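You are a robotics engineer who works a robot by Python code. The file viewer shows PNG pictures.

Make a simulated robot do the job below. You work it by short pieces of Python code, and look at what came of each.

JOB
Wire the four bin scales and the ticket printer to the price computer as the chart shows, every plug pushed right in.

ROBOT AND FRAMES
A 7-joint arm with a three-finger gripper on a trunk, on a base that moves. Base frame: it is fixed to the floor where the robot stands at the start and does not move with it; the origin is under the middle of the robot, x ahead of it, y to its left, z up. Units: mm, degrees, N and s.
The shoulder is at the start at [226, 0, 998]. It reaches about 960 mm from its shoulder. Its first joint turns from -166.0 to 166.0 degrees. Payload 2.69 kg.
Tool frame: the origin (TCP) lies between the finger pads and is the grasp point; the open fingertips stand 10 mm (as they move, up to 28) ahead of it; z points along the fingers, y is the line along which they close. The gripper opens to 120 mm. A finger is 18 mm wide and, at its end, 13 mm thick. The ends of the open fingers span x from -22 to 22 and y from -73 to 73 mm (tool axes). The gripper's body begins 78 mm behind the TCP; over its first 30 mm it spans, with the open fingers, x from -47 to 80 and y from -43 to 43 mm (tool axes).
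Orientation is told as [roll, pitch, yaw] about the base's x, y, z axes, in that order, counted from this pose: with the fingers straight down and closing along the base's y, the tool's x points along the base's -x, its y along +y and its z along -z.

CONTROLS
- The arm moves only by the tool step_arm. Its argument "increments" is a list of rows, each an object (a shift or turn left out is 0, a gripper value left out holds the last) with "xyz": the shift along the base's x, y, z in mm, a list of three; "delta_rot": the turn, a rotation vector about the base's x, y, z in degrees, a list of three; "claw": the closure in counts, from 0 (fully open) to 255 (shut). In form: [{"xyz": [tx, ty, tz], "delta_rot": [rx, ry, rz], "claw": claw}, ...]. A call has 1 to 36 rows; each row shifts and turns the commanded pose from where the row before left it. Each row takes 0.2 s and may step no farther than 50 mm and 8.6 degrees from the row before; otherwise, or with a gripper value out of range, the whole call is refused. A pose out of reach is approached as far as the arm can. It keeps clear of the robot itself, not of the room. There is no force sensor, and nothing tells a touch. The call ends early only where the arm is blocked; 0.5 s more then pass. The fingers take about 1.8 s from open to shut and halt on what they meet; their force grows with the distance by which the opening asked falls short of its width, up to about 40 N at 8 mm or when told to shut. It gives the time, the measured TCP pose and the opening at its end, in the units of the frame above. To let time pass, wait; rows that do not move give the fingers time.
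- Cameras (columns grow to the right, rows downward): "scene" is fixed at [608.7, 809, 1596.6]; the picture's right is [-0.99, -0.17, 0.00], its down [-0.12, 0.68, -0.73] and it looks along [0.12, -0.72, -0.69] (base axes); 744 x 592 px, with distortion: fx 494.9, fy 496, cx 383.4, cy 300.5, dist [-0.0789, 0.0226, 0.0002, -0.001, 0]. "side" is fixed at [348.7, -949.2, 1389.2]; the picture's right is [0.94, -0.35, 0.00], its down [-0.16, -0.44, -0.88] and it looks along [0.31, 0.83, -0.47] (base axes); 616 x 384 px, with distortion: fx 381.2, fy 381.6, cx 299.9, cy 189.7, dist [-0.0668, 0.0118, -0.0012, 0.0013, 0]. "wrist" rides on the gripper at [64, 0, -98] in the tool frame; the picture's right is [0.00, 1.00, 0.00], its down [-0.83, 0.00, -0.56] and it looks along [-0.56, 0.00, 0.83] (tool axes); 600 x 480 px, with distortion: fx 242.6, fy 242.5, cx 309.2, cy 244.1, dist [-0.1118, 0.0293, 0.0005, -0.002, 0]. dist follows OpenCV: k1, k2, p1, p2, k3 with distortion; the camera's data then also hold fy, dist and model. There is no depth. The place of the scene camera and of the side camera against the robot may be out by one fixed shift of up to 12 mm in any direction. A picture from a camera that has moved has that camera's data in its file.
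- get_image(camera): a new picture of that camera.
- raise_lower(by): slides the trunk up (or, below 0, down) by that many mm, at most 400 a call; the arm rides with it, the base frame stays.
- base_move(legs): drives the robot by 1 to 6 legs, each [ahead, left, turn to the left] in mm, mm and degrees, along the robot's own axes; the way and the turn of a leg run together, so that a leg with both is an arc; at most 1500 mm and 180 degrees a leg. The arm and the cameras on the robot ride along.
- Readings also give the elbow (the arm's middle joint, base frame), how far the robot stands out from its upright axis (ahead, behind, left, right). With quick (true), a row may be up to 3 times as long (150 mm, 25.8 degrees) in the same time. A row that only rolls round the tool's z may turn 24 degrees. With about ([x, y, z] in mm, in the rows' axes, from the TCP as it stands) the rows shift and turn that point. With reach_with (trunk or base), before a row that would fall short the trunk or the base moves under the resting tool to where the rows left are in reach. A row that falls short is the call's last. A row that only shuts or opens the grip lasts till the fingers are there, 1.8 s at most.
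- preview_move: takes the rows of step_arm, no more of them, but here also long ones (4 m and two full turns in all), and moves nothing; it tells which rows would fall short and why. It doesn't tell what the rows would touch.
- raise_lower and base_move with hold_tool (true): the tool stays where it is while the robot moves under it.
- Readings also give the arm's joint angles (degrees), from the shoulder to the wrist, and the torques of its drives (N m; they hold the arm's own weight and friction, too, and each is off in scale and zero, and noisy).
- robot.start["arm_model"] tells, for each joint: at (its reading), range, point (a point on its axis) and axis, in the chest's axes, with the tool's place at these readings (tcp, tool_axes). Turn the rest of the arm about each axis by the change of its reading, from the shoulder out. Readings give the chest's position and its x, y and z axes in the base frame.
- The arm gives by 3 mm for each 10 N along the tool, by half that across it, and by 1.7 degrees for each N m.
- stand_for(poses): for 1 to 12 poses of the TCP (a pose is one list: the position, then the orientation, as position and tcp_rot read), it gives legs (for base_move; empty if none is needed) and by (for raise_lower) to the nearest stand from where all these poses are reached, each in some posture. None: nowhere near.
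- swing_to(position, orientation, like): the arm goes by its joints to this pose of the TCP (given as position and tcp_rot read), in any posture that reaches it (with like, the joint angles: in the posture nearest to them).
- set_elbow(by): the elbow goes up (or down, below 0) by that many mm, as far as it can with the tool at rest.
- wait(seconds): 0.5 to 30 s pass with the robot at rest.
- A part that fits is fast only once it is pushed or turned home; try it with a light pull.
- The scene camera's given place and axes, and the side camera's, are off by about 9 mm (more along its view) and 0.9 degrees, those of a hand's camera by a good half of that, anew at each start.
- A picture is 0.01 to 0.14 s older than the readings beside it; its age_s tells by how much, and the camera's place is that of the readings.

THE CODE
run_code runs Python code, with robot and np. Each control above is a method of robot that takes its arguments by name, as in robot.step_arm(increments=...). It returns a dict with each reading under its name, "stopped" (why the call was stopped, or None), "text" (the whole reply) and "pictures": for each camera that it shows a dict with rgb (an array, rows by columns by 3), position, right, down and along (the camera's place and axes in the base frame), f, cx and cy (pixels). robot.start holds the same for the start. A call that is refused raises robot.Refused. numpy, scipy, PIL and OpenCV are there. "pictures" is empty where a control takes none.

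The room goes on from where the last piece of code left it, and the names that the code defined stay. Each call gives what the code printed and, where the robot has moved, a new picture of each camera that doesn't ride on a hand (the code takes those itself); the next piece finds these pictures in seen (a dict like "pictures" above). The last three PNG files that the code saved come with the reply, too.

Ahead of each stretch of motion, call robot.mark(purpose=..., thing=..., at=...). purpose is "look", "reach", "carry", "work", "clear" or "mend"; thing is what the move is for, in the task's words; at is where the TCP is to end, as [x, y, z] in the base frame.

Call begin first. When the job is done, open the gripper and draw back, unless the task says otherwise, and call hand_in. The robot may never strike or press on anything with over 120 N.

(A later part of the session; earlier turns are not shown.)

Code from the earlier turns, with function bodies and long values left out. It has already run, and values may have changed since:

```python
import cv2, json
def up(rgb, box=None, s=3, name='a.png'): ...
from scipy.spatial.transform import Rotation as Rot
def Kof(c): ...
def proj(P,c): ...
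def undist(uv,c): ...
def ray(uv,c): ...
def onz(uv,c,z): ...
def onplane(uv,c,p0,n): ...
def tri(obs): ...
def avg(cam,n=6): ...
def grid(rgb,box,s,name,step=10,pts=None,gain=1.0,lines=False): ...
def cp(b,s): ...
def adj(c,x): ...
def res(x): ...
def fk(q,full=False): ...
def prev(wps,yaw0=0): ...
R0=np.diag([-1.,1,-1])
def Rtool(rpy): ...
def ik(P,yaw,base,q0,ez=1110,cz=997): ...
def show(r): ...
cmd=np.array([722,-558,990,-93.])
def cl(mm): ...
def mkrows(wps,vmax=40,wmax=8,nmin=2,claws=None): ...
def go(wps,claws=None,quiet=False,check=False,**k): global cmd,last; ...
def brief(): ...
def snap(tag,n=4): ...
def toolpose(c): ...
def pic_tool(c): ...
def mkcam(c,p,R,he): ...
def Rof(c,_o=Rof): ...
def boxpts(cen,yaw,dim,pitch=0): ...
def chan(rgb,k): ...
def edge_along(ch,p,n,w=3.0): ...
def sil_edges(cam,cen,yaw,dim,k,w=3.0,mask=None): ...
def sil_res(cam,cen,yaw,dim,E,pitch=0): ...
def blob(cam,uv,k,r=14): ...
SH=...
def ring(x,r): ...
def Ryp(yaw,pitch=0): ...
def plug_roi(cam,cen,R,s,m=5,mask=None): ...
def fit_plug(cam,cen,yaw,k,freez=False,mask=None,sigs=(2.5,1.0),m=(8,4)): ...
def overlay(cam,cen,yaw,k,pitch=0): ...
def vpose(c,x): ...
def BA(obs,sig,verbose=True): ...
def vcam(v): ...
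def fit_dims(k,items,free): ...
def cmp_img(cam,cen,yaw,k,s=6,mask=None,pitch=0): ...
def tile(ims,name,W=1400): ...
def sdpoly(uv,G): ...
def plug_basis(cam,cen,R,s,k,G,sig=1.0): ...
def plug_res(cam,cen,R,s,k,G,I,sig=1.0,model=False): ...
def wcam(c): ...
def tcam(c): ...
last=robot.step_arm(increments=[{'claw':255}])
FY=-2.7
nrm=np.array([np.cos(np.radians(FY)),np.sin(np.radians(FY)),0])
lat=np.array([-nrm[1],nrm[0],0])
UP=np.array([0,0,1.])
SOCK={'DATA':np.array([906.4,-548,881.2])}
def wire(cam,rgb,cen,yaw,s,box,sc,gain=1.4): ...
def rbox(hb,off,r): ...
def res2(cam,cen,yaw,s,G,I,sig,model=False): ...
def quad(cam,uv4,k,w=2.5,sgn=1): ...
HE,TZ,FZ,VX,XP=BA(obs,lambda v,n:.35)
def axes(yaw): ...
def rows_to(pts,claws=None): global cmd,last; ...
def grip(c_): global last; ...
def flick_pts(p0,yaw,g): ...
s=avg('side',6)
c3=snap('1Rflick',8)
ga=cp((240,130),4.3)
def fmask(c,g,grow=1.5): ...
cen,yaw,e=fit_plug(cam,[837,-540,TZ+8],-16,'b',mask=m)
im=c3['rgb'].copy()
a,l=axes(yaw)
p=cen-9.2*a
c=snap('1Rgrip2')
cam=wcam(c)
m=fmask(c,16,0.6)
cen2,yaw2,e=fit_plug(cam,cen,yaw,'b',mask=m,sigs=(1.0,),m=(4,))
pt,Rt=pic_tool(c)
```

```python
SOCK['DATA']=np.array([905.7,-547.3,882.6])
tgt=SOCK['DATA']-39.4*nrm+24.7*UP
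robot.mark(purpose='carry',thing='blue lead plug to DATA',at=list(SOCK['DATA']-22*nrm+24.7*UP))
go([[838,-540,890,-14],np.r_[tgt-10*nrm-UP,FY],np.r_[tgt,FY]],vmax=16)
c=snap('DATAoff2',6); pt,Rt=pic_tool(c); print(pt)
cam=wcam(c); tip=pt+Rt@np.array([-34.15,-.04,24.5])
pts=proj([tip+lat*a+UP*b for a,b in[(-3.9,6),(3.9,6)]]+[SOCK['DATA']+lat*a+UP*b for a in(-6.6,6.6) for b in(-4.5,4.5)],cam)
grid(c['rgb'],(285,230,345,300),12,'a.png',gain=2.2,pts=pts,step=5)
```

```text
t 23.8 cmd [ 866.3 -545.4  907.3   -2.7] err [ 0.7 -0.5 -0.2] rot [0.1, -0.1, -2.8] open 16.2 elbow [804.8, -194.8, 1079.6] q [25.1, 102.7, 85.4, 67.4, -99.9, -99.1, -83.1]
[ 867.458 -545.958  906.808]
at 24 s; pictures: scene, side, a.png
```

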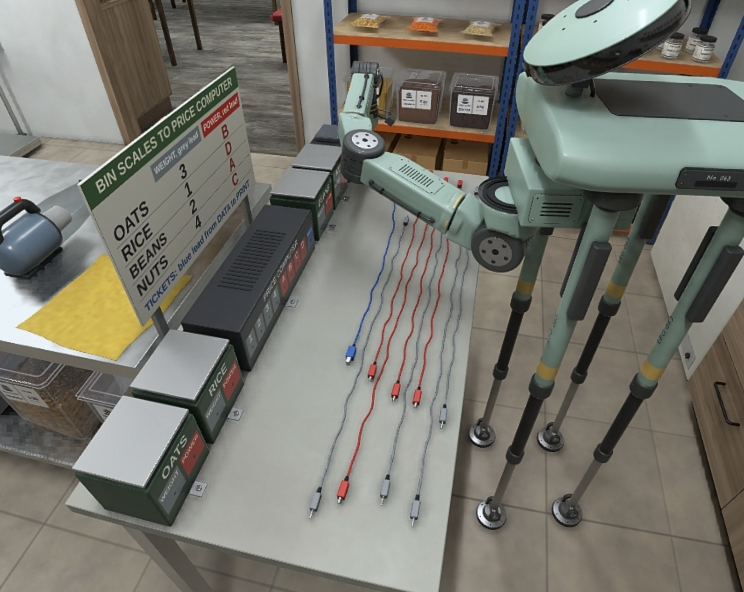

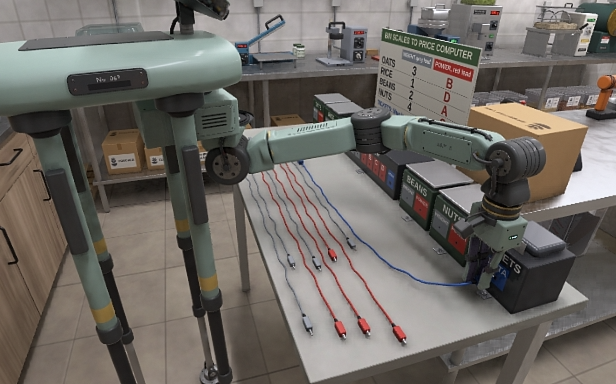

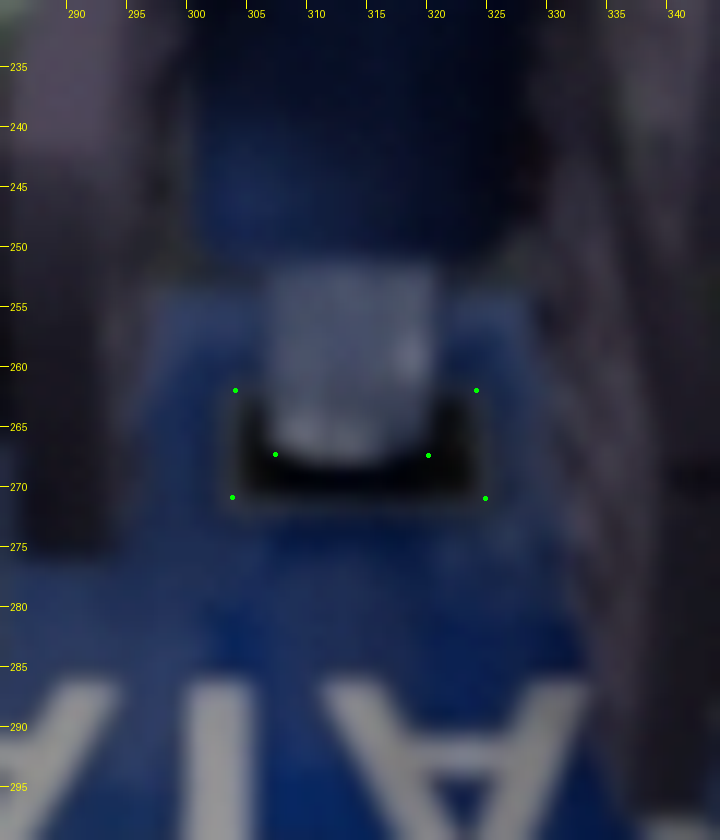

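```python
robot.mark(purpose='work',thing='offer blue plug to DATA',at=list(cmd[:3]+7*nrm))
b=cmd[:3]+.5*lat+.4*UP
rows_to([b+1.5*nrm,b+3.5*nrm,b+5.5*nrm,b+7.2*nrm]); brief(); print(last['joint torques'])
c=snap('DATAtry',6); pt,Rt=pic_tool(c); print(pt,Rot.from_matrix(Rt@R0).as_euler('xyz',degrees=True))
cam=wcam(c); tip=pt+Rt@np.array([-34.15,-.04,24.5])
pts=proj([tip+lat*a+UP*b for a,b in[(-3.9,6),(3.9,6)]]+[SOCK['DATA']+lat*a+UP*b for a in(-6.6,6.6) for b in(-4.5,4.5)],cam)
grid(c['rgb'],(285,230,345,300),12,'a.png',gain=2.5,pts=pts,step=5)
```

```text
t 24.7 cmd [ 873.6 -545.3  907.7   -2.7] err [-2.5 -0.6  0.4] rot [0.2, 0.2, -2.9] open 16.2 elbow [805.2, -196.7, 1079.9] q [25.3, 102.6, 85.4, 66.2, -99.8, -99.4, -82.0]
[-2.93, 21.76, -8.61, -2.88, 1.38, 0.19, 0.0]
[ 870.975 -545.053  907.73 ] [ 0.193  0.153 -2.863]
at 25 s; pictures: scene, side, a.png
```

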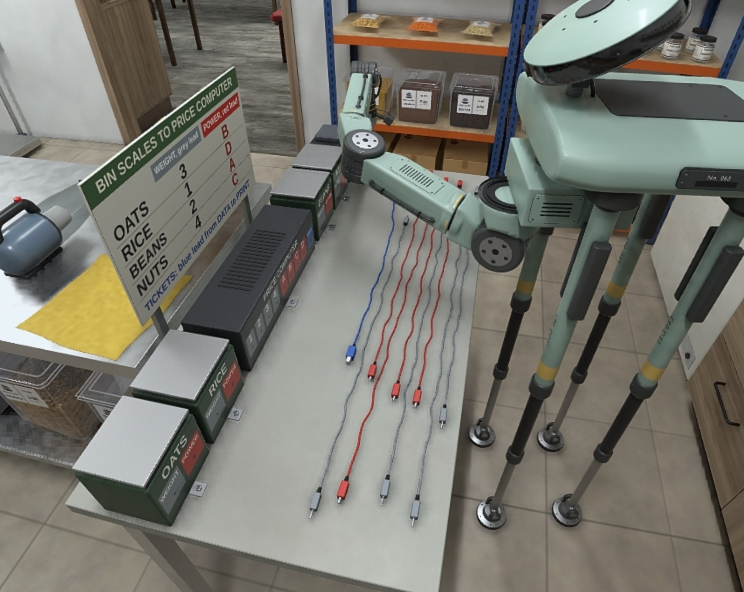

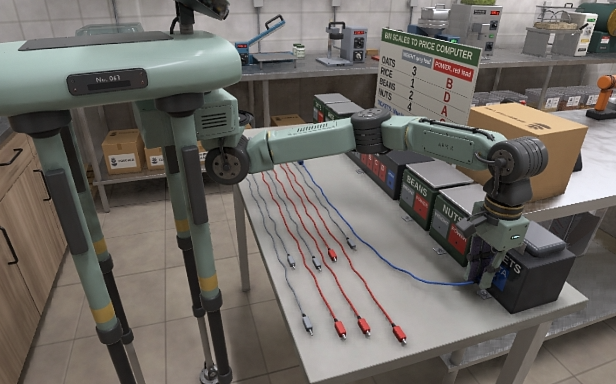

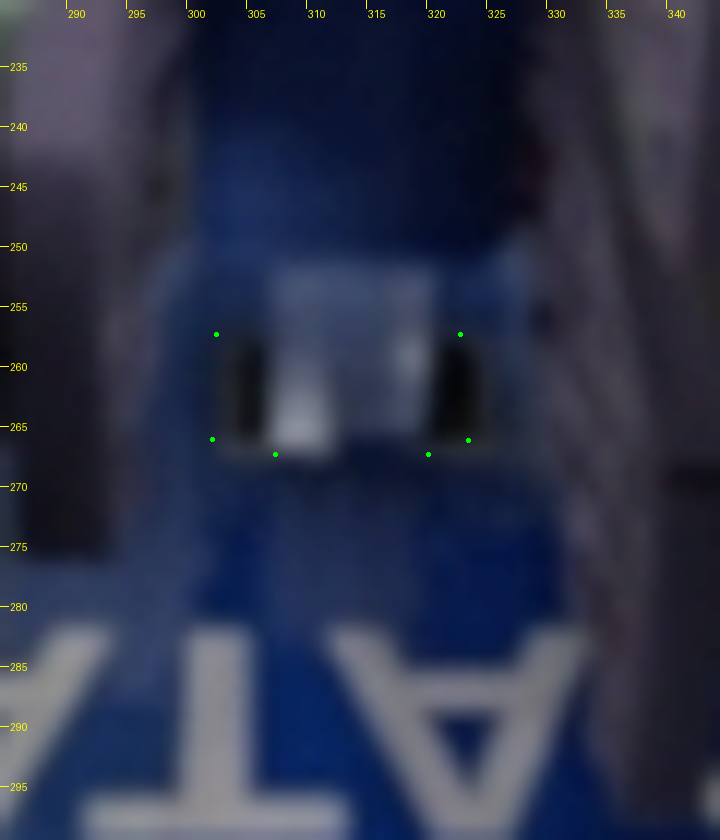

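```python
robot.mark(purpose='mend',thing='blue lead plug, set down to roll it a quarter turn',at=[829,-548,870.6])
go([np.r_[cmd[:3]-12*nrm,FY],[838,-548,892,-16],[830,-549,870.6,-22]],vmax=16)
p0=cmd[:3].copy(); a,l=axes(cmd[3])
print(grip(cl(28.5)))
rows_to([p0+5*UP,p0+11*UP,p0+14.5*UP-2*l]); brief(); tq0=np.array(last['joint torques']); print(tq0)
c=snap('1Rset2'); cam=wcam(c); m=fmask(c,29,0.6)
cen,yaw,e=fit_plug(cam,p0+7.6*a-24.7*UP,-22,'b',mask=m); pt,Rt=pic_tool(c); print(cen,yaw,e,'in tool',Rt.T@(cen-pt),pt)
grid(c['rgb'],(260,150,370,290),6,'a.png',gain=2,pts=overlay(cam,cen,yaw,'b'))
```

```text
t 26.4 cmd [ 830.  -549.   870.6  -22. ] err [0.1 0.8 0.1] rot [-0.1, 0.0, -22.1] open 16.2 elbow [813.2, -189.5, 1060.7] q [24.0, 99.2, 85.3, 75.5, -97.9, -96.7, -70.6]
28.9
t 28.8 cmd [ 829.3 -550.9  885.1  -22. ] err [ 0.3 -0.6 -0.7] rot [-0.1, -0.1, -22.1] open 28.9 elbow [807.9, -193.5, 1069.8] q [24.6, 101.0, 85.5, 74.4, -99.6, -97.2, -70.3]
[-0.07 20.64 -9.46 -1.35 -0.06 -0.06  0.04]
[ 838.221 -551.307  845.9  ] -22.301975746739412 1.840735537125666 in tool [-8.371  2.301 38.767] [ 829.67  -550.318  884.684]
at 29 s; pictures: scene, side, a.png
```

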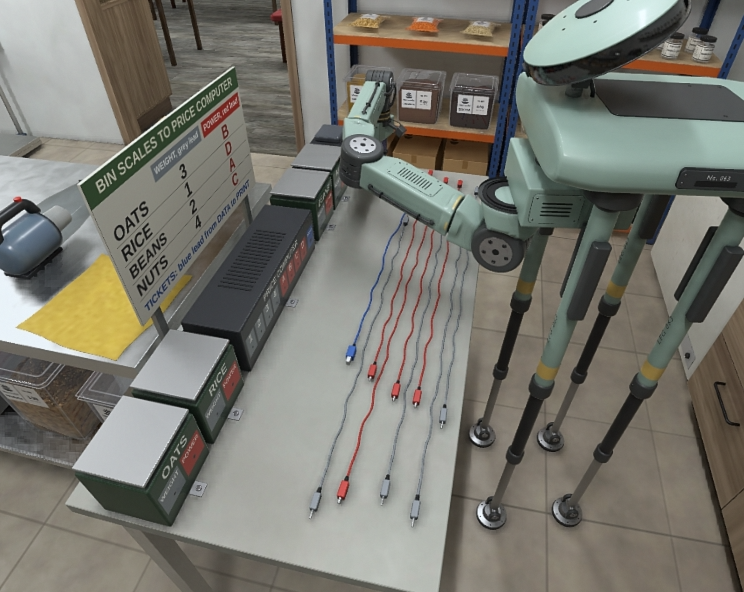

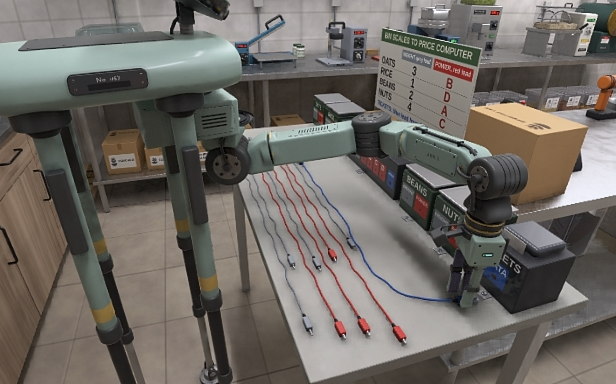

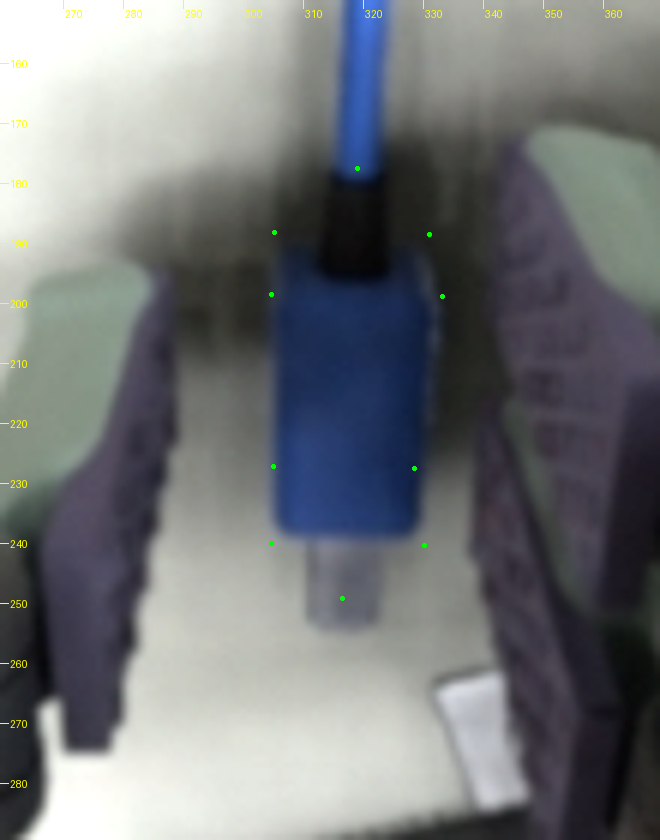

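```python
def jac(r):
    q=np.array(r['joint angles']); Rb=np.array(r['chest axes']).T; P,T=fk(q); J=np.zeros((6,7))
    for i in range(7):
        d=np.zeros(7); d[i]=.01; P2,T2=fk(q+d); J[:3,i]=Rb@(P2-P)/1000/np.radians(.01); J[3:,i]=Rb@Rot.from_matrix(T2@T.T).as_rotvec()/np.radians(.01)
    return J
def force(r,tq0,off=(-20,0,25)):
    # force that the arm exerts at a point of the tool, from the change of the drive torques
    J=jac(r); o=Rtool(r['tcp_rot'])@np.array(off)/1000; Jp=J[:3]+np.cross(J[3:].T,o).T
    return np.linalg.lstsq(Jp.T,np.array(r['joint torques'])-tq0,rcond=None)[0]
def roll_pts(cen,yaw,g,phis,press,d=5.5):
    a,l=axes(yaw); piv=np.r_[(cen+8*l-9.2*a)[:2],TZ]; Rr=np.hypot(16,d); p0=np.arctan2(d,16); out=[]
    for ph,pr in zip(phis,press):
        t=np.radians(ph)-p0; out.append(piv+l*((Rr*np.sin(t))-g/2)+UP*(Rr*np.cos(t)+28)-pr*(np.sin(max(t,0))*l+np.cos(max(t,0))*UP))
    return out
P_=roll_pts(cen,-22.2,28.9,[0,0,0],[-3,0,2])
robot.mark(purpose='work',thing='roll the blue plug a quarter turn',at=list(roll_pts(cen,-22.2,28.9,[90],[0])[0]))
rows_to([(cmd[:3]+P_[0])/2]+P_); brief(); print(last['joint torques'],force(last,tq0))
```

```text
t 29.7 cmd [ 825.2 -558.9  879.8  -22. ] err [-0.9  0.1  3.6] rot [0.0, -0.1, -21.9] open 28.9 elbow [807.1, -198.8, 1070.7] q [26.0, 100.8, 85.6, 73.4, -99.1, -97.2, -70.6]
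[0.08, 16.62, -6.83, -0.41, -0.28, 0.25, -0.04] [-0.526 -0.329 -7.829]
at 30 s; pictures: scene, side
```

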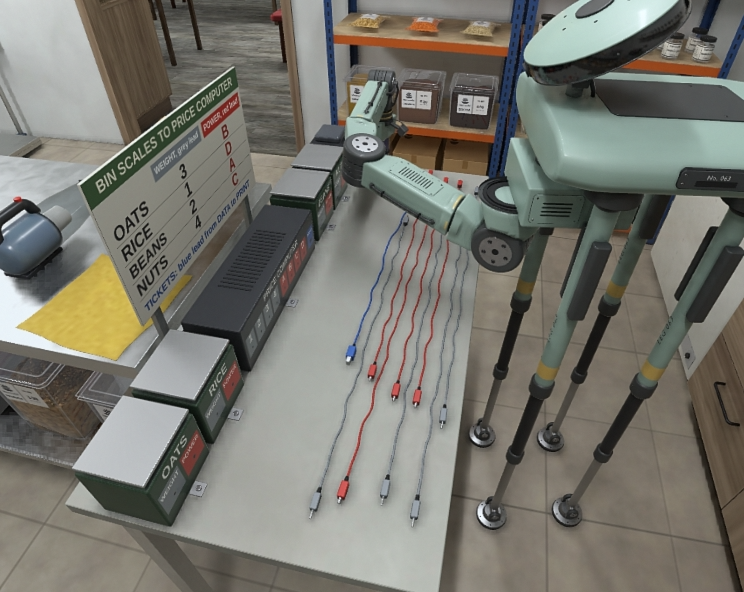

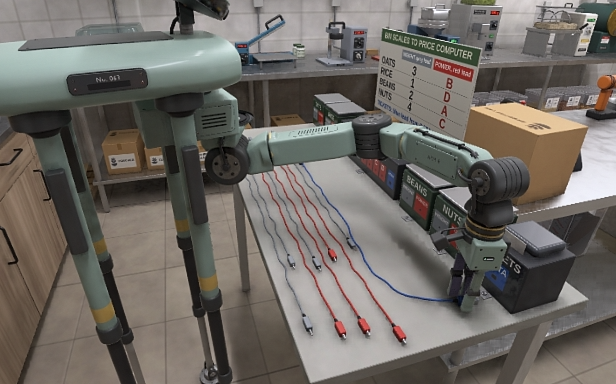

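```python
ZT=867.2   # TCP height at which the fingertips would touch the table
P_=[p+UP*(ZT-28-TZ) for p in roll_pts(cen,-22.2,28.9,[8,18,28,38,48,58,68,79,90],[2.6,2.4,2.2,2,2,2,1.5,1,.3])]
rows_to(P_); brief(); print(force(last,tq0))
c=snap('1Rroll'); grid(c['rgb'],(260,150,370,290),6,'a.png',gain=2.2)
```

```text
t 31.8 cmd [ 833.2 -539.3  872.6  -22. ] err [-1.  -0.2  0.5] rot [-0.1, 0.0, -21.9] open 28.9 elbow [812.7, -180.7, 1060.4] q [22.4, 99.6, 85.2, 77.3, -98.5, -96.6, -70.8]
[-0.297  0.126 -0.72 ]
at 32 s; pictures: scene, side, a.png
```

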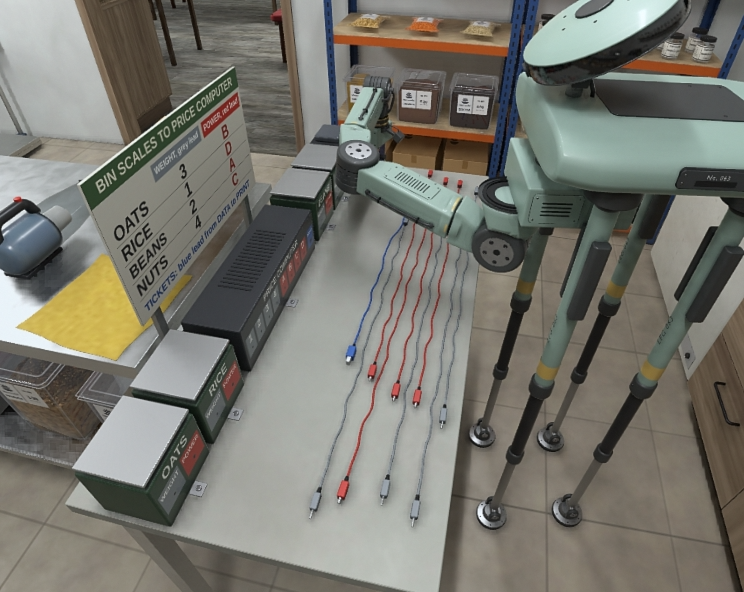

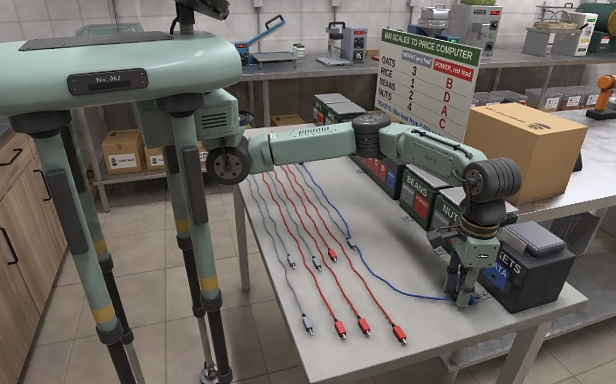

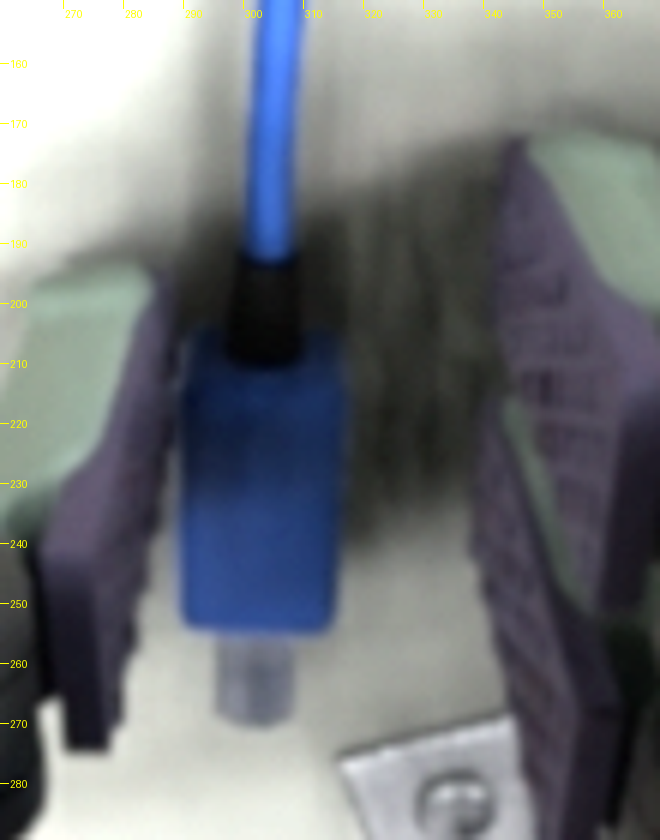

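```python
cam=wcam(c); m=fmask(c,29,0.6); a,l=axes(-22)
cen,yaw,e=fit_plug(cam,cen+3.5*l,-22,'b',mask=m); pt,Rt=pic_tool(c); print(cen,yaw,e,'in tool',Rt.T@(cen-pt),pt)
G_=21.5; D_=4.3
def RP(phis,press): return [p+UP*(ZT-28-TZ) for p in roll_pts(cen,yaw,G_,phis,press,D_)]
b=cmd[:3].copy(); top=RP([0],[-3])[0]
rows_to([b-1.5*l+3*UP,b-3*l+9*UP,b-7*l+13.5*UP,np.r_[top,yaw],top],claws=[(2,cl(G_))]); brief(); tq0=np.array(last['joint torques'])
c=snap('1Rtop',2); cam=wcam(c); m=fmask(c,last['opening'],0.6); G_=last['opening']
cen2,yaw2,e=fit_plug(cam,cen,yaw,'b',mask=m); pt,Rt=pic_tool(c); print(cen2,yaw2,e,'in tool',Rt.T@(cen2-pt),pt)
grid(c['rgb'],(260,150,370,290),5,'a.png',gain=2.2,pts=overlay(cam,cen2,yaw2,'b'))
```

```text
[ 842.216 -549.155  845.9  ] -23.946179667403864 2.0405910769789517 in tool [-12.097  -6.695  27.185] [ 833.553 -538.397  873.093]
t 33.1 cmd [ 830.9 -551.9  886.2  -22. ] err [0.1 1.  0.2] rot [-0.1, 0.2, -22.4] open 21.2 elbow [807.4, -195.1, 1066.5] q [25.0, 100.4, 84.5, 73.7, -98.7, -98.1, -69.6]
[ 842.159 -550.699  845.9  ] -23.378373410525978 1.7206678989100166 in tool [-9.252  5.874 41.087] [ 831.586 -552.704  887.039]
at 33 s; pictures: scene, side, a.png
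```

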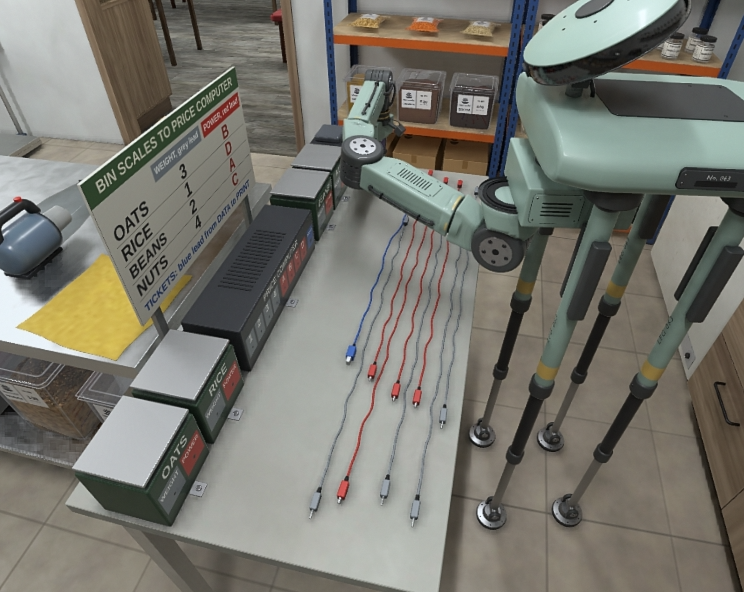

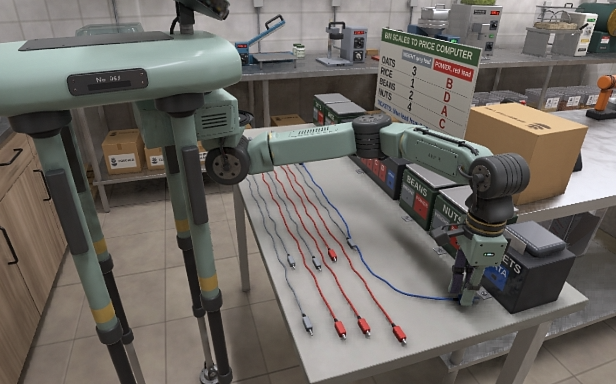

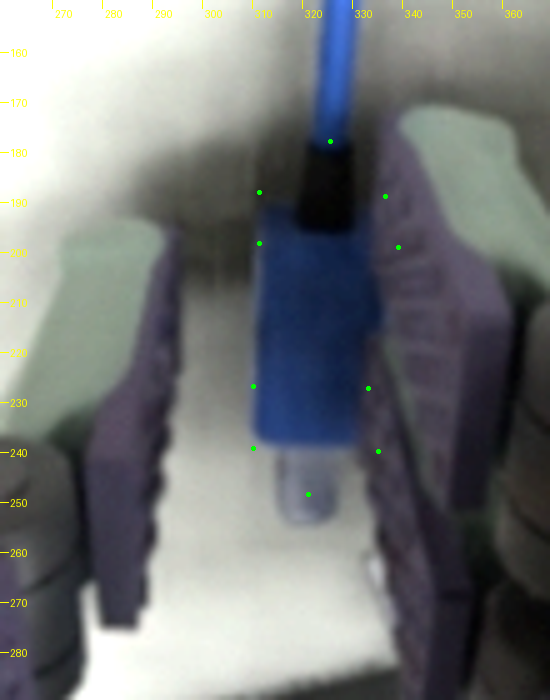

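```python
rel=Rt.T@(cen2-pt); yaw=cmd[3]; a,l=axes(yaw); cen=np.r_[(cmd[:3]-rel[0]*a+rel[1]*l)[:2],TZ+8]
rows_to(RP([0,0,0,10,20,30,40],[-1,1,2,2,2,1.8,1.6])); brief(); print(force(last,tq0))
c=snap('1Rroll40',2); grid(c['rgb'],(260,150,370,290),6,'a.png',gain=2.4)
```

```text
t 35.0 cmd [ 834.6 -543.   880.8  -22. ] err [1.5 0.6 0.5] rot [-0.1, 0.2, -22.4] open 21.2 elbow [815.2, -184.9, 1067.2] q [23.2, 100.9, 85.5, 75.5, -99.7, -97.0, -69.6]
[ 0.526 -0.583 -0.646]
at 35 s; pictures: scene, side, a.png
```

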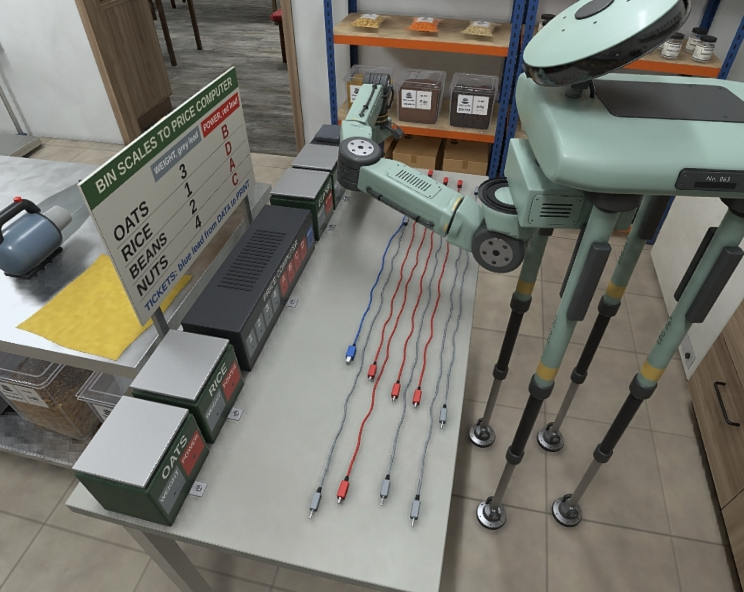

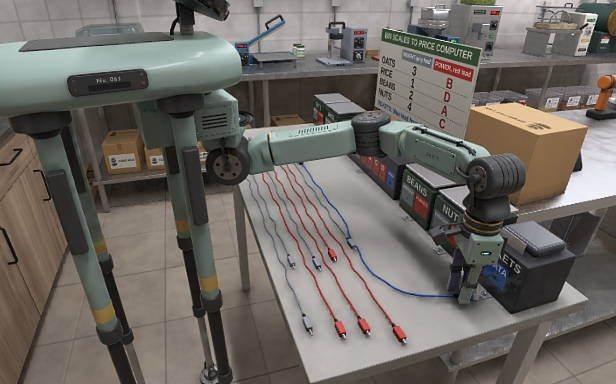

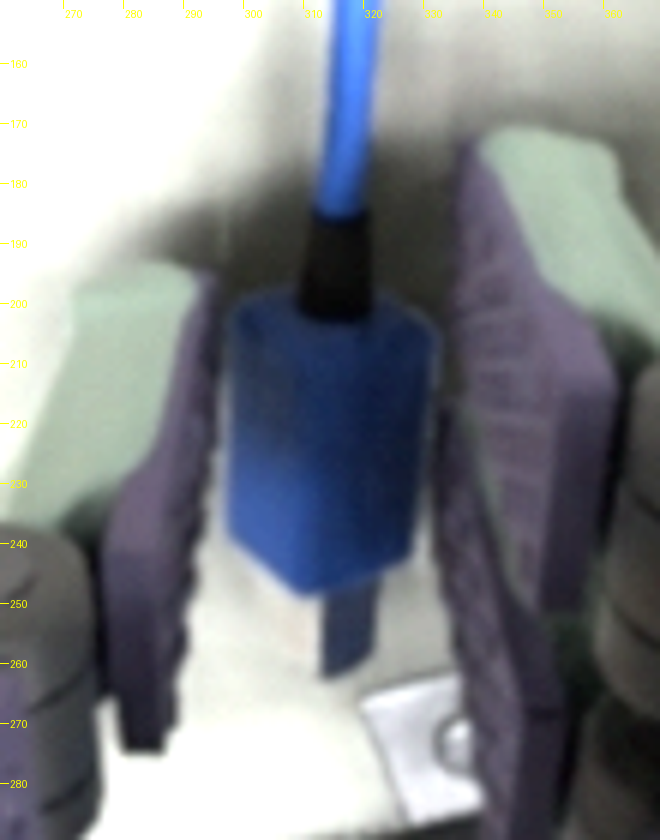

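```python
b=cmd[:3].copy()
steps=[(0,-1.4),(0,-2.6),(0,-3.6),(.3,-4.8),(.9,-6),(1.8,-7.2),(3.2,-8.3),(4.4,-9.4),(5,-10.3)]
rows_to([b+y*l+z*UP for y,z in steps],claws=[(2,cl(25)),(6,cl(20.8))]); brief(); print(force(last,tq0))
c=snap('1Rroll80',2); grid(c['rgb'],(260,150,370,290),6,'a.png',gain=2.4)
```

```text
t 37.2 cmd [ 836.5 -538.4  870.5  -22. ] err [-0.1 -0.   1.3] rot [0.2, -0.1, -21.8] open 21.2 elbow [815.5, -178.8, 1062.9] q [22.3, 100.0, 85.9, 77.0, -98.7, -96.2, -70.5]
[-0.082 -1.326 -0.359]
at 37 s; pictures: scene, side, a.png
```

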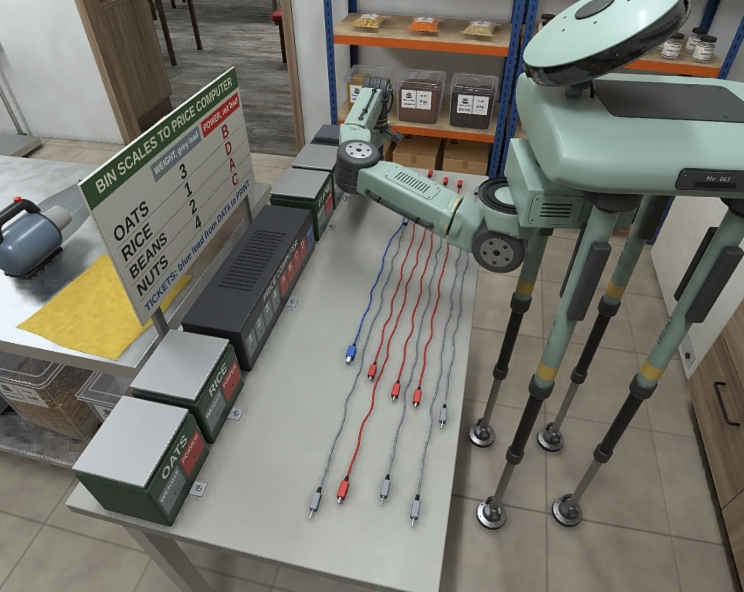

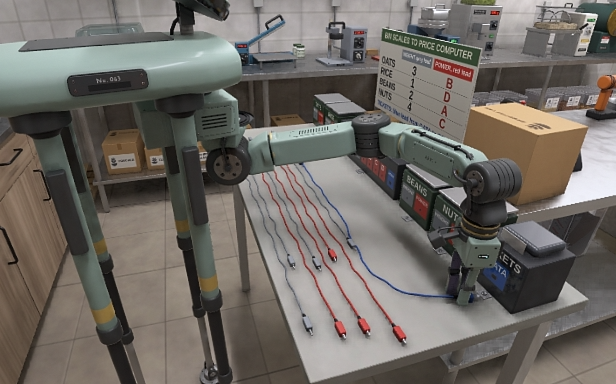

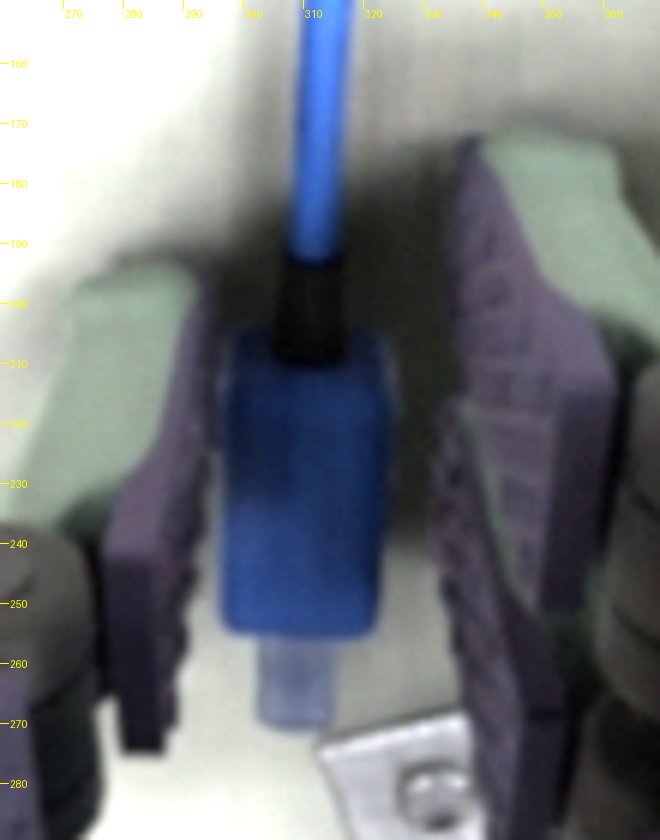

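```python
cam=wcam(c); m=fmask(c,21.2,0.6); pt,Rt=pic_tool(c)
cen2,yaw2,e=fit_plug(cam,pt+Rt@np.array([-11,-2.4,25.5]),-22,'b',mask=m,sigs=(1.0,1.0),m=(4,4)); rel=Rt.T@(cen2-pt); print(rel,yaw2,e)
a,l=axes(cmd[3]); cen=np.r_[(cmd[:3]-rel[0]*a+rel[1]*l)[:2],TZ+8]; G_=21.2
def flick2(cen,yaw,g,sgn=1,ax=-2.5):
    a,l=axes(yaw); E=[(-10,6.5),(-10,9.2)]+[(8-R*np.cos(np.radians(al)),R*np.sin(np.radians(al))) for al,R in zip([35,42,49,56,63,71,79,88,97,106,114],[19.4,19.6,19.9,20.2,20.5,20.7,20.8,20.8,20.8,20.6,20.4])]
    return [np.r_[(cen+ax*a+sgn*l*(y+g/2))[:2],ZT+h] for y,h in E]
P_=flick2(cen,cmd[3],G_); P_[0]=P_[0]-4*a
rows_to(P_); brief()
c=snap('1Rflick2',3); grid(c['rgb'],(260,140,370,280),6,'a.png',gain=2.4)
```

```text
[-11.326  -2.569  25.501] -23.401539087222368 2.0985377637110743
t 40.2 cmd [ 853.8 -519.1  885.8  -22. ] err [-0.1 -1.3  0.5] rot [0.2, -0.1, -21.8] open 21.2 elbow [820.7, -166.2, 1067.9] q [19.5, 100.6, 84.2, 77.5, -99.0, -97.9, -68.5]
at 40 s; pictures: scene, side, a.png
```

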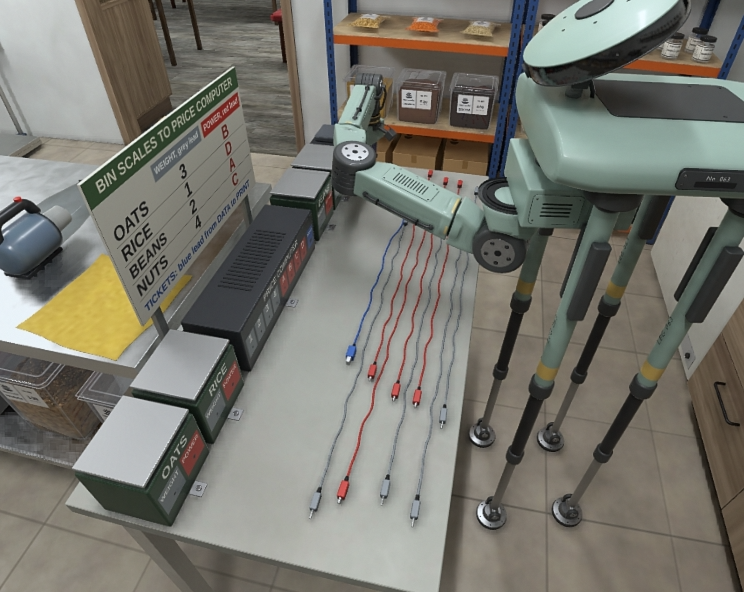

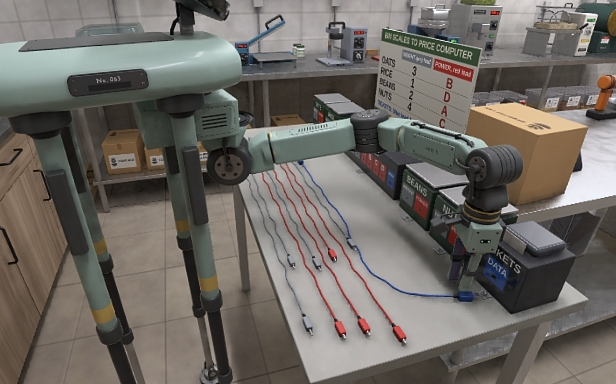

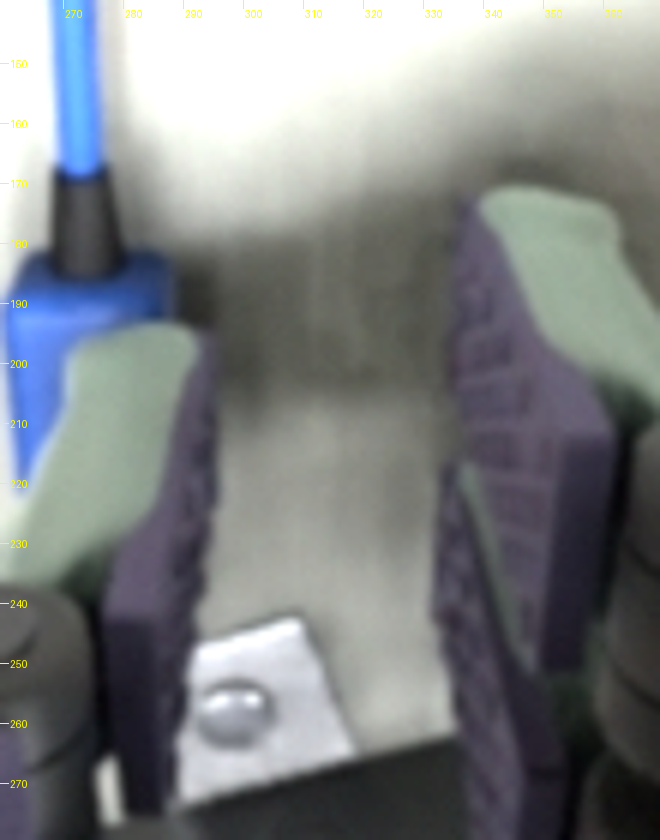

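```python
pt,Rt=pic_tool(c); cam=wcam(c); m=fmask(c,21.2,1)
cen2,yaw2,e=fit_plug(cam,pt+Rt@np.array([-2,-24,40]),-22,'b',mask=m); rel=Rt.T@(cen2-pt); print(rel,yaw2,e)
a,l=axes(cmd[3]); cen=np.r_[(cmd[:3]-rel[0]*a+rel[1]*l)[:2],TZ+8]
def RP(cen,yaw,g,d,phis,press,sgn):
    a,l=axes(yaw); l=l*sgn; piv=np.r_[(cen+8*l-9.4*a)[:2],ZT]; Rr=np.hypot(16,d); p0=np.arctan2(d,16); out=[]
    for ph,pr in zip(phis,press):
        t=np.radians(ph)-p0; out.append(piv+l*((Rr*np.sin(t))-g/2)+UP*(Rr*np.cos(t))-pr*(np.sin(max(t,0))*l+np.cos(max(t,0))*UP))
    return out
top=RP(cen,cmd[3],21.2,7.5,[0],[-2.5],-1)[0]
go([np.r_[top,cmd[3]]],vmax=10); tq0=np.array(last['joint torques'])
c=snap('1Rtop3',3); cam=wcam(c); m=fmask(c,21.2,0.6)
cen2,yaw2,e=fit_plug(cam,cen,yaw2,'b',mask=m); pt,Rt=pic_tool(c); rel=Rt.T@(cen2-pt); print(cen2,yaw2,e,'in tool',rel,pt)
grid(c['rgb'],(260,150,370,290),5,'a.png',gain=2.2,pts=overlay(cam,cen2,yaw2,'b'))
```

```text
[ -3.02  -23.238  40.006] -20.923328519977684 2.8281199588159325
t 41.2 cmd [ 842.9 -528.9  885.7  -22. ] err [ 0.6 -1.6 -0.3] rot [0.3, -0.1, -21.8] open 21.2 elbow [818.6, -169.1, 1070.4] q [21.0, 101.0, 84.8, 77.3, -99.4, -97.4, -69.7]
[ 848.394 -543.625  845.756] -22.670400065879843 2.095483252438694 in tool [ -8.846 -11.081  38.253] [ 844.134 -530.109  884.012]
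at 41 s; pictures: scene, side, a.png
```

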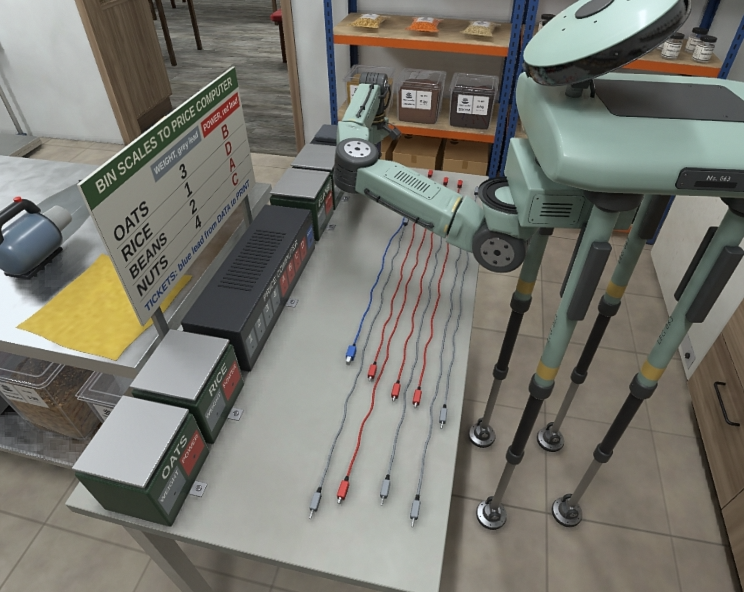

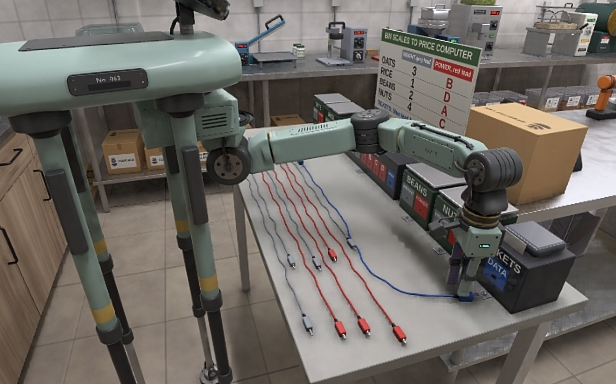

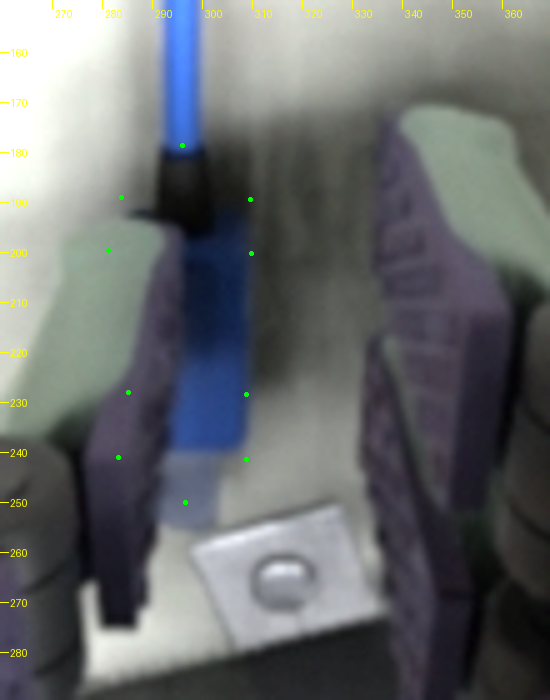

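```python
a,l=axes(cmd[3]); cen=np.r_[(cmd[:3]-rel[0]*a+rel[1]*l)[:2],TZ+8]
P_=RP(cen,cmd[3],21.2,6.5,[0,0,29,58,86],[-1,2.8,2.8,2.8,2.8],-1)
print(np.array(P_)-cmd[:3])
rows_to(P_); brief(); print(force(last,tq0))
c=snap('1Rroll3',3); grid(c['rgb'],(260,150,370,290),6,'a.png',gain=2.2)
```

```text
[[ -1.256  -1.63   -1.5  ]
 [ -1.256  -1.63   -5.3  ]
 [ -4.341  -9.266  -4.135]
 [ -6.868 -15.522  -6.777]
 [ -8.558 -19.704 -12.132]]
t 42.6 cmd [ 834.4 -548.6  873.6  -22. ] err [-1.   0.4  0.9] rot [0.2, -0.1, -21.8] open 21.2 elbow [812.3, -189.4, 1059.7] q [24.2, 99.8, 85.6, 75.0, -98.2, -96.8, -70.4]
[-0.184  1.056  1.522]
at 43 s; pictures: scene, side, a.png
```

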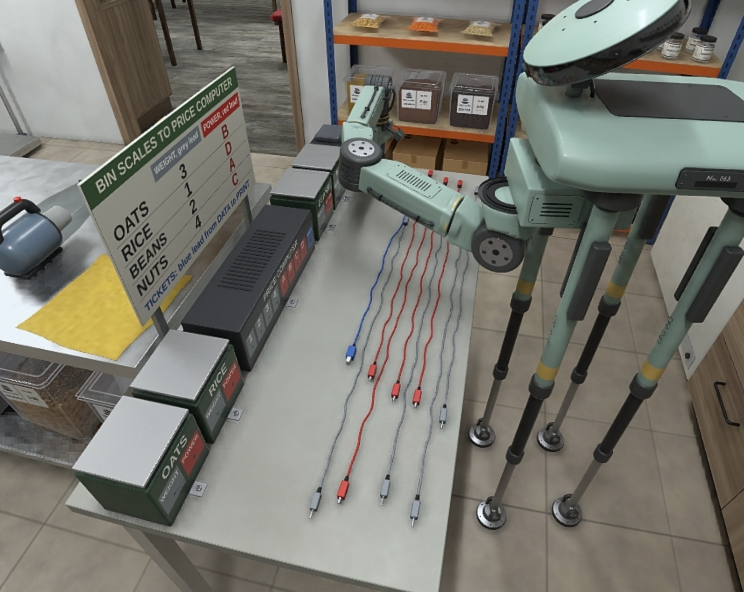

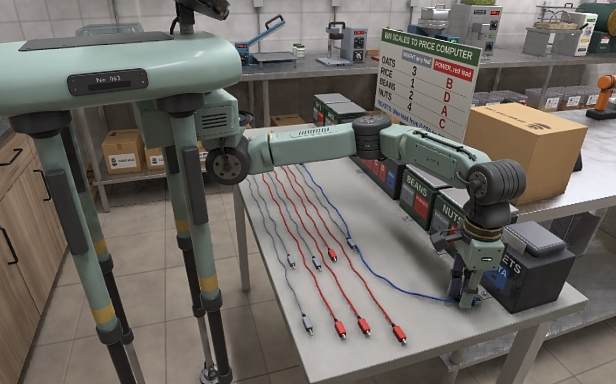

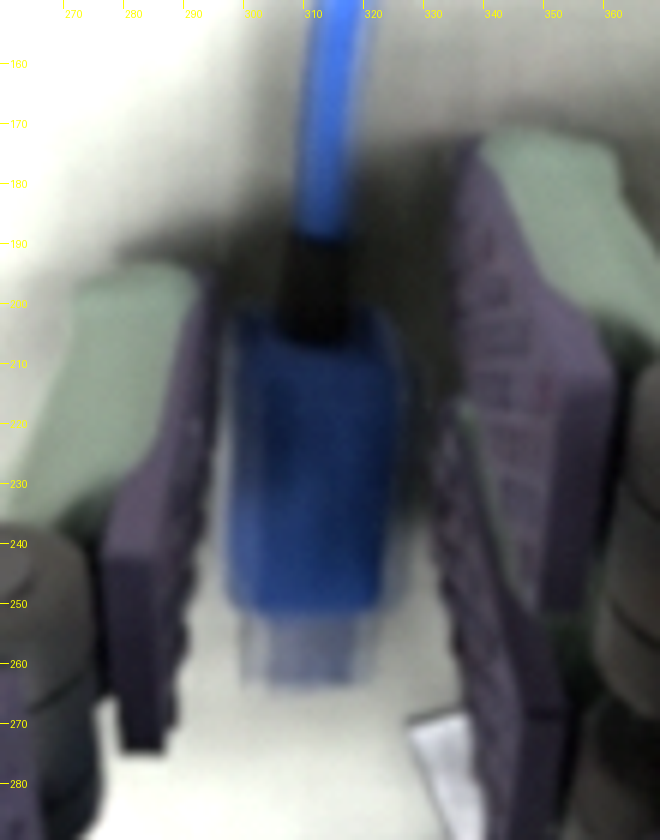

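```python
cs=[avg('wrist',1) for i in range(3)]
tile([grid(x['rgb'],(280,170,350,280),6,None,gain=2.2) for x in cs],'a.png')
```

```text
at 43 s; pictures: a.png
```

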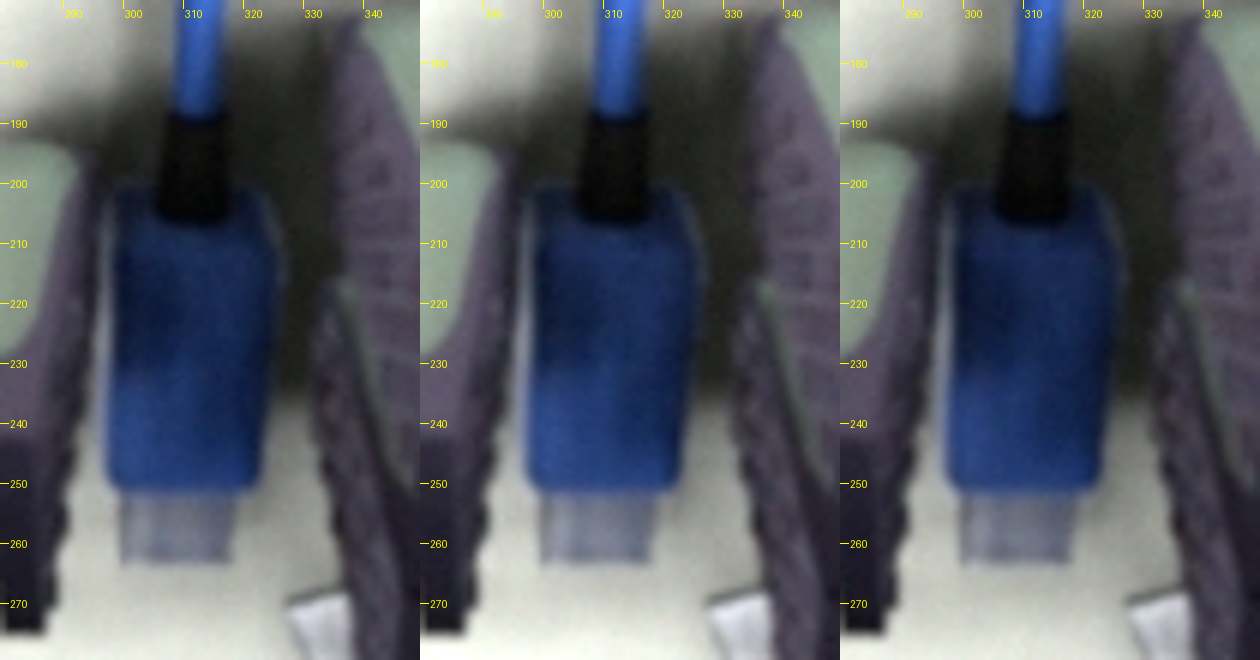

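```python
SH['bn']=SH['b'].copy(); SH['b'][4:6]=[11.7,8]
def locate(c,guess_rel,k,g,yaw=None,z=None,coarse=True):
    cam=wcam(c); pt,Rt=pic_tool(c); p=pt+Rt@np.array(guess_rel,float); p[2]=TZ+SH[k][2]/2+.4 if z is None else z
    cen,y,e=fit_plug(cam,p,cmd[3] if yaw is None else yaw,k,mask=fmask(c,g,.6),**({} if coarse else dict(sigs=(1.0,1.0),m=(4,4))))
    return Rt.T@(cen-pt),y,e,cen
c=snap('1Rrolled',4); rel,y,e,cw=locate(c,[-9.5,-2,28],'b',21.2,coarse=False); print(rel,y,e)
a,l=axes(cmd[3]); p=cmd[:3]+(-rel[0]-9.5)*a+rel[1]*l*.8; p[2]=870.0
rows_to([(cmd[:3]+p)/2,p]); print(grip(255))
c=snap('1Rgrip3',4); rel,y,e,cw=locate(c,[-9.5,0,24],'b',16,coarse=False); print(rel,y,e,pic_tool(c)[0],last['position'])
grid(c['rgb'],(280,170,350,280),6,'a.png',gain=2.2,pts=overlay(wcam(c),cw,y,'b'))
```

```text
[-9.584 -2.21  27.355] -23.208277707161884 2.208018499495029
16.3
[-9.348 -0.414 23.964] -25.458126547375457 1.9088803382345683 [ 835.787 -549.912  870.143] [832.6, -550.9, 870.7]
at 45 s; pictures: scene, side, a.png
```

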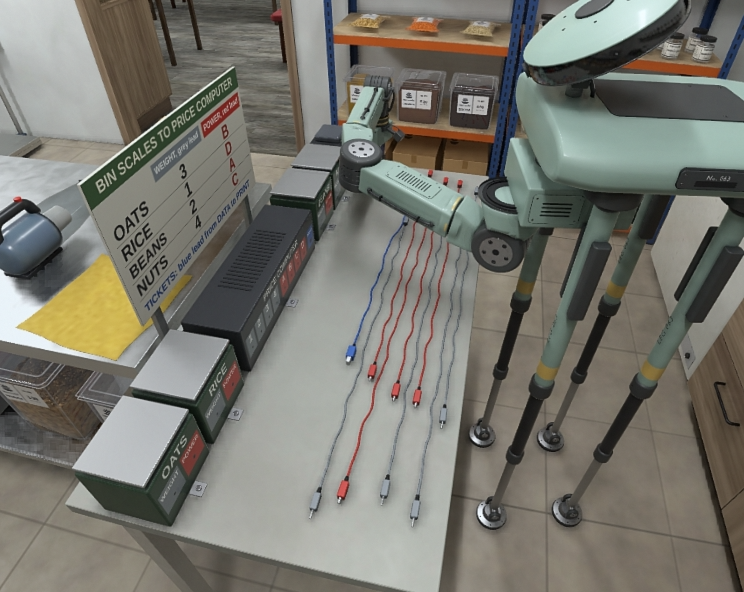

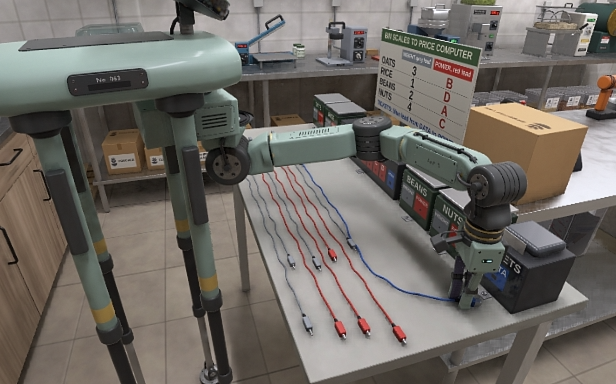

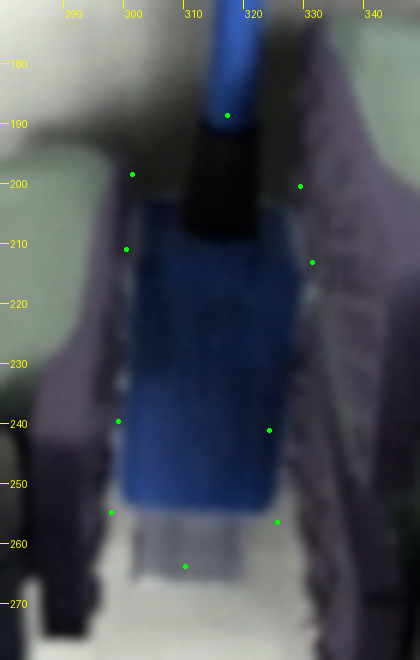

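```python
HELD=dict(k='b',rel=np.array([-9.5,-.4,24.3]),dyaw=y-cmd[3])
def tip_rel(H): 
    s=SH[H['k']]; return H['rel']+(s[0]/2+s[3])*np.array([-np.cos(np.radians(H['dyaw'])),np.sin(np.radians(H['dyaw'])),0])
def tcp_for(sock,gap,H,fy=None):
    yaw=(FY if fy is None else fy)-H['dyaw']; return np.r_[sock-gap*nrm-Rtool([0,0,yaw])@tip_rel(H),yaw]
T=tcp_for(SOCK['DATA'],6,HELD); print(T)
robot.mark(purpose='carry',thing='blue lead plug to DATA',at=list(tcp_for(SOCK['DATA'],-12.5,HELD)[:3]))
go([[838,-549,891,-13],T-np.r_[9*nrm+UP,0],T],vmax=16); tq0=np.array(last['joint torques'])
c=snap('DATAoff3',6); grid(c['rgb'],(280,170,350,310),6,'a.png',gain=2.5)
```

```text
[ 863.732 -545.495  906.9      0.758]
t 46.5 cmd [ 863.7 -545.5  906.9    0.8] err [-0.6  0.7 -0.3] rot [0.0, -0.2, 0.9] open 16.3 elbow [806.4, -193.0, 1080.7] q [24.8, 102.3, 84.8, 68.3, -99.5, -99.3, -87.5]
at 46 s; pictures: scene, side, a.png
```

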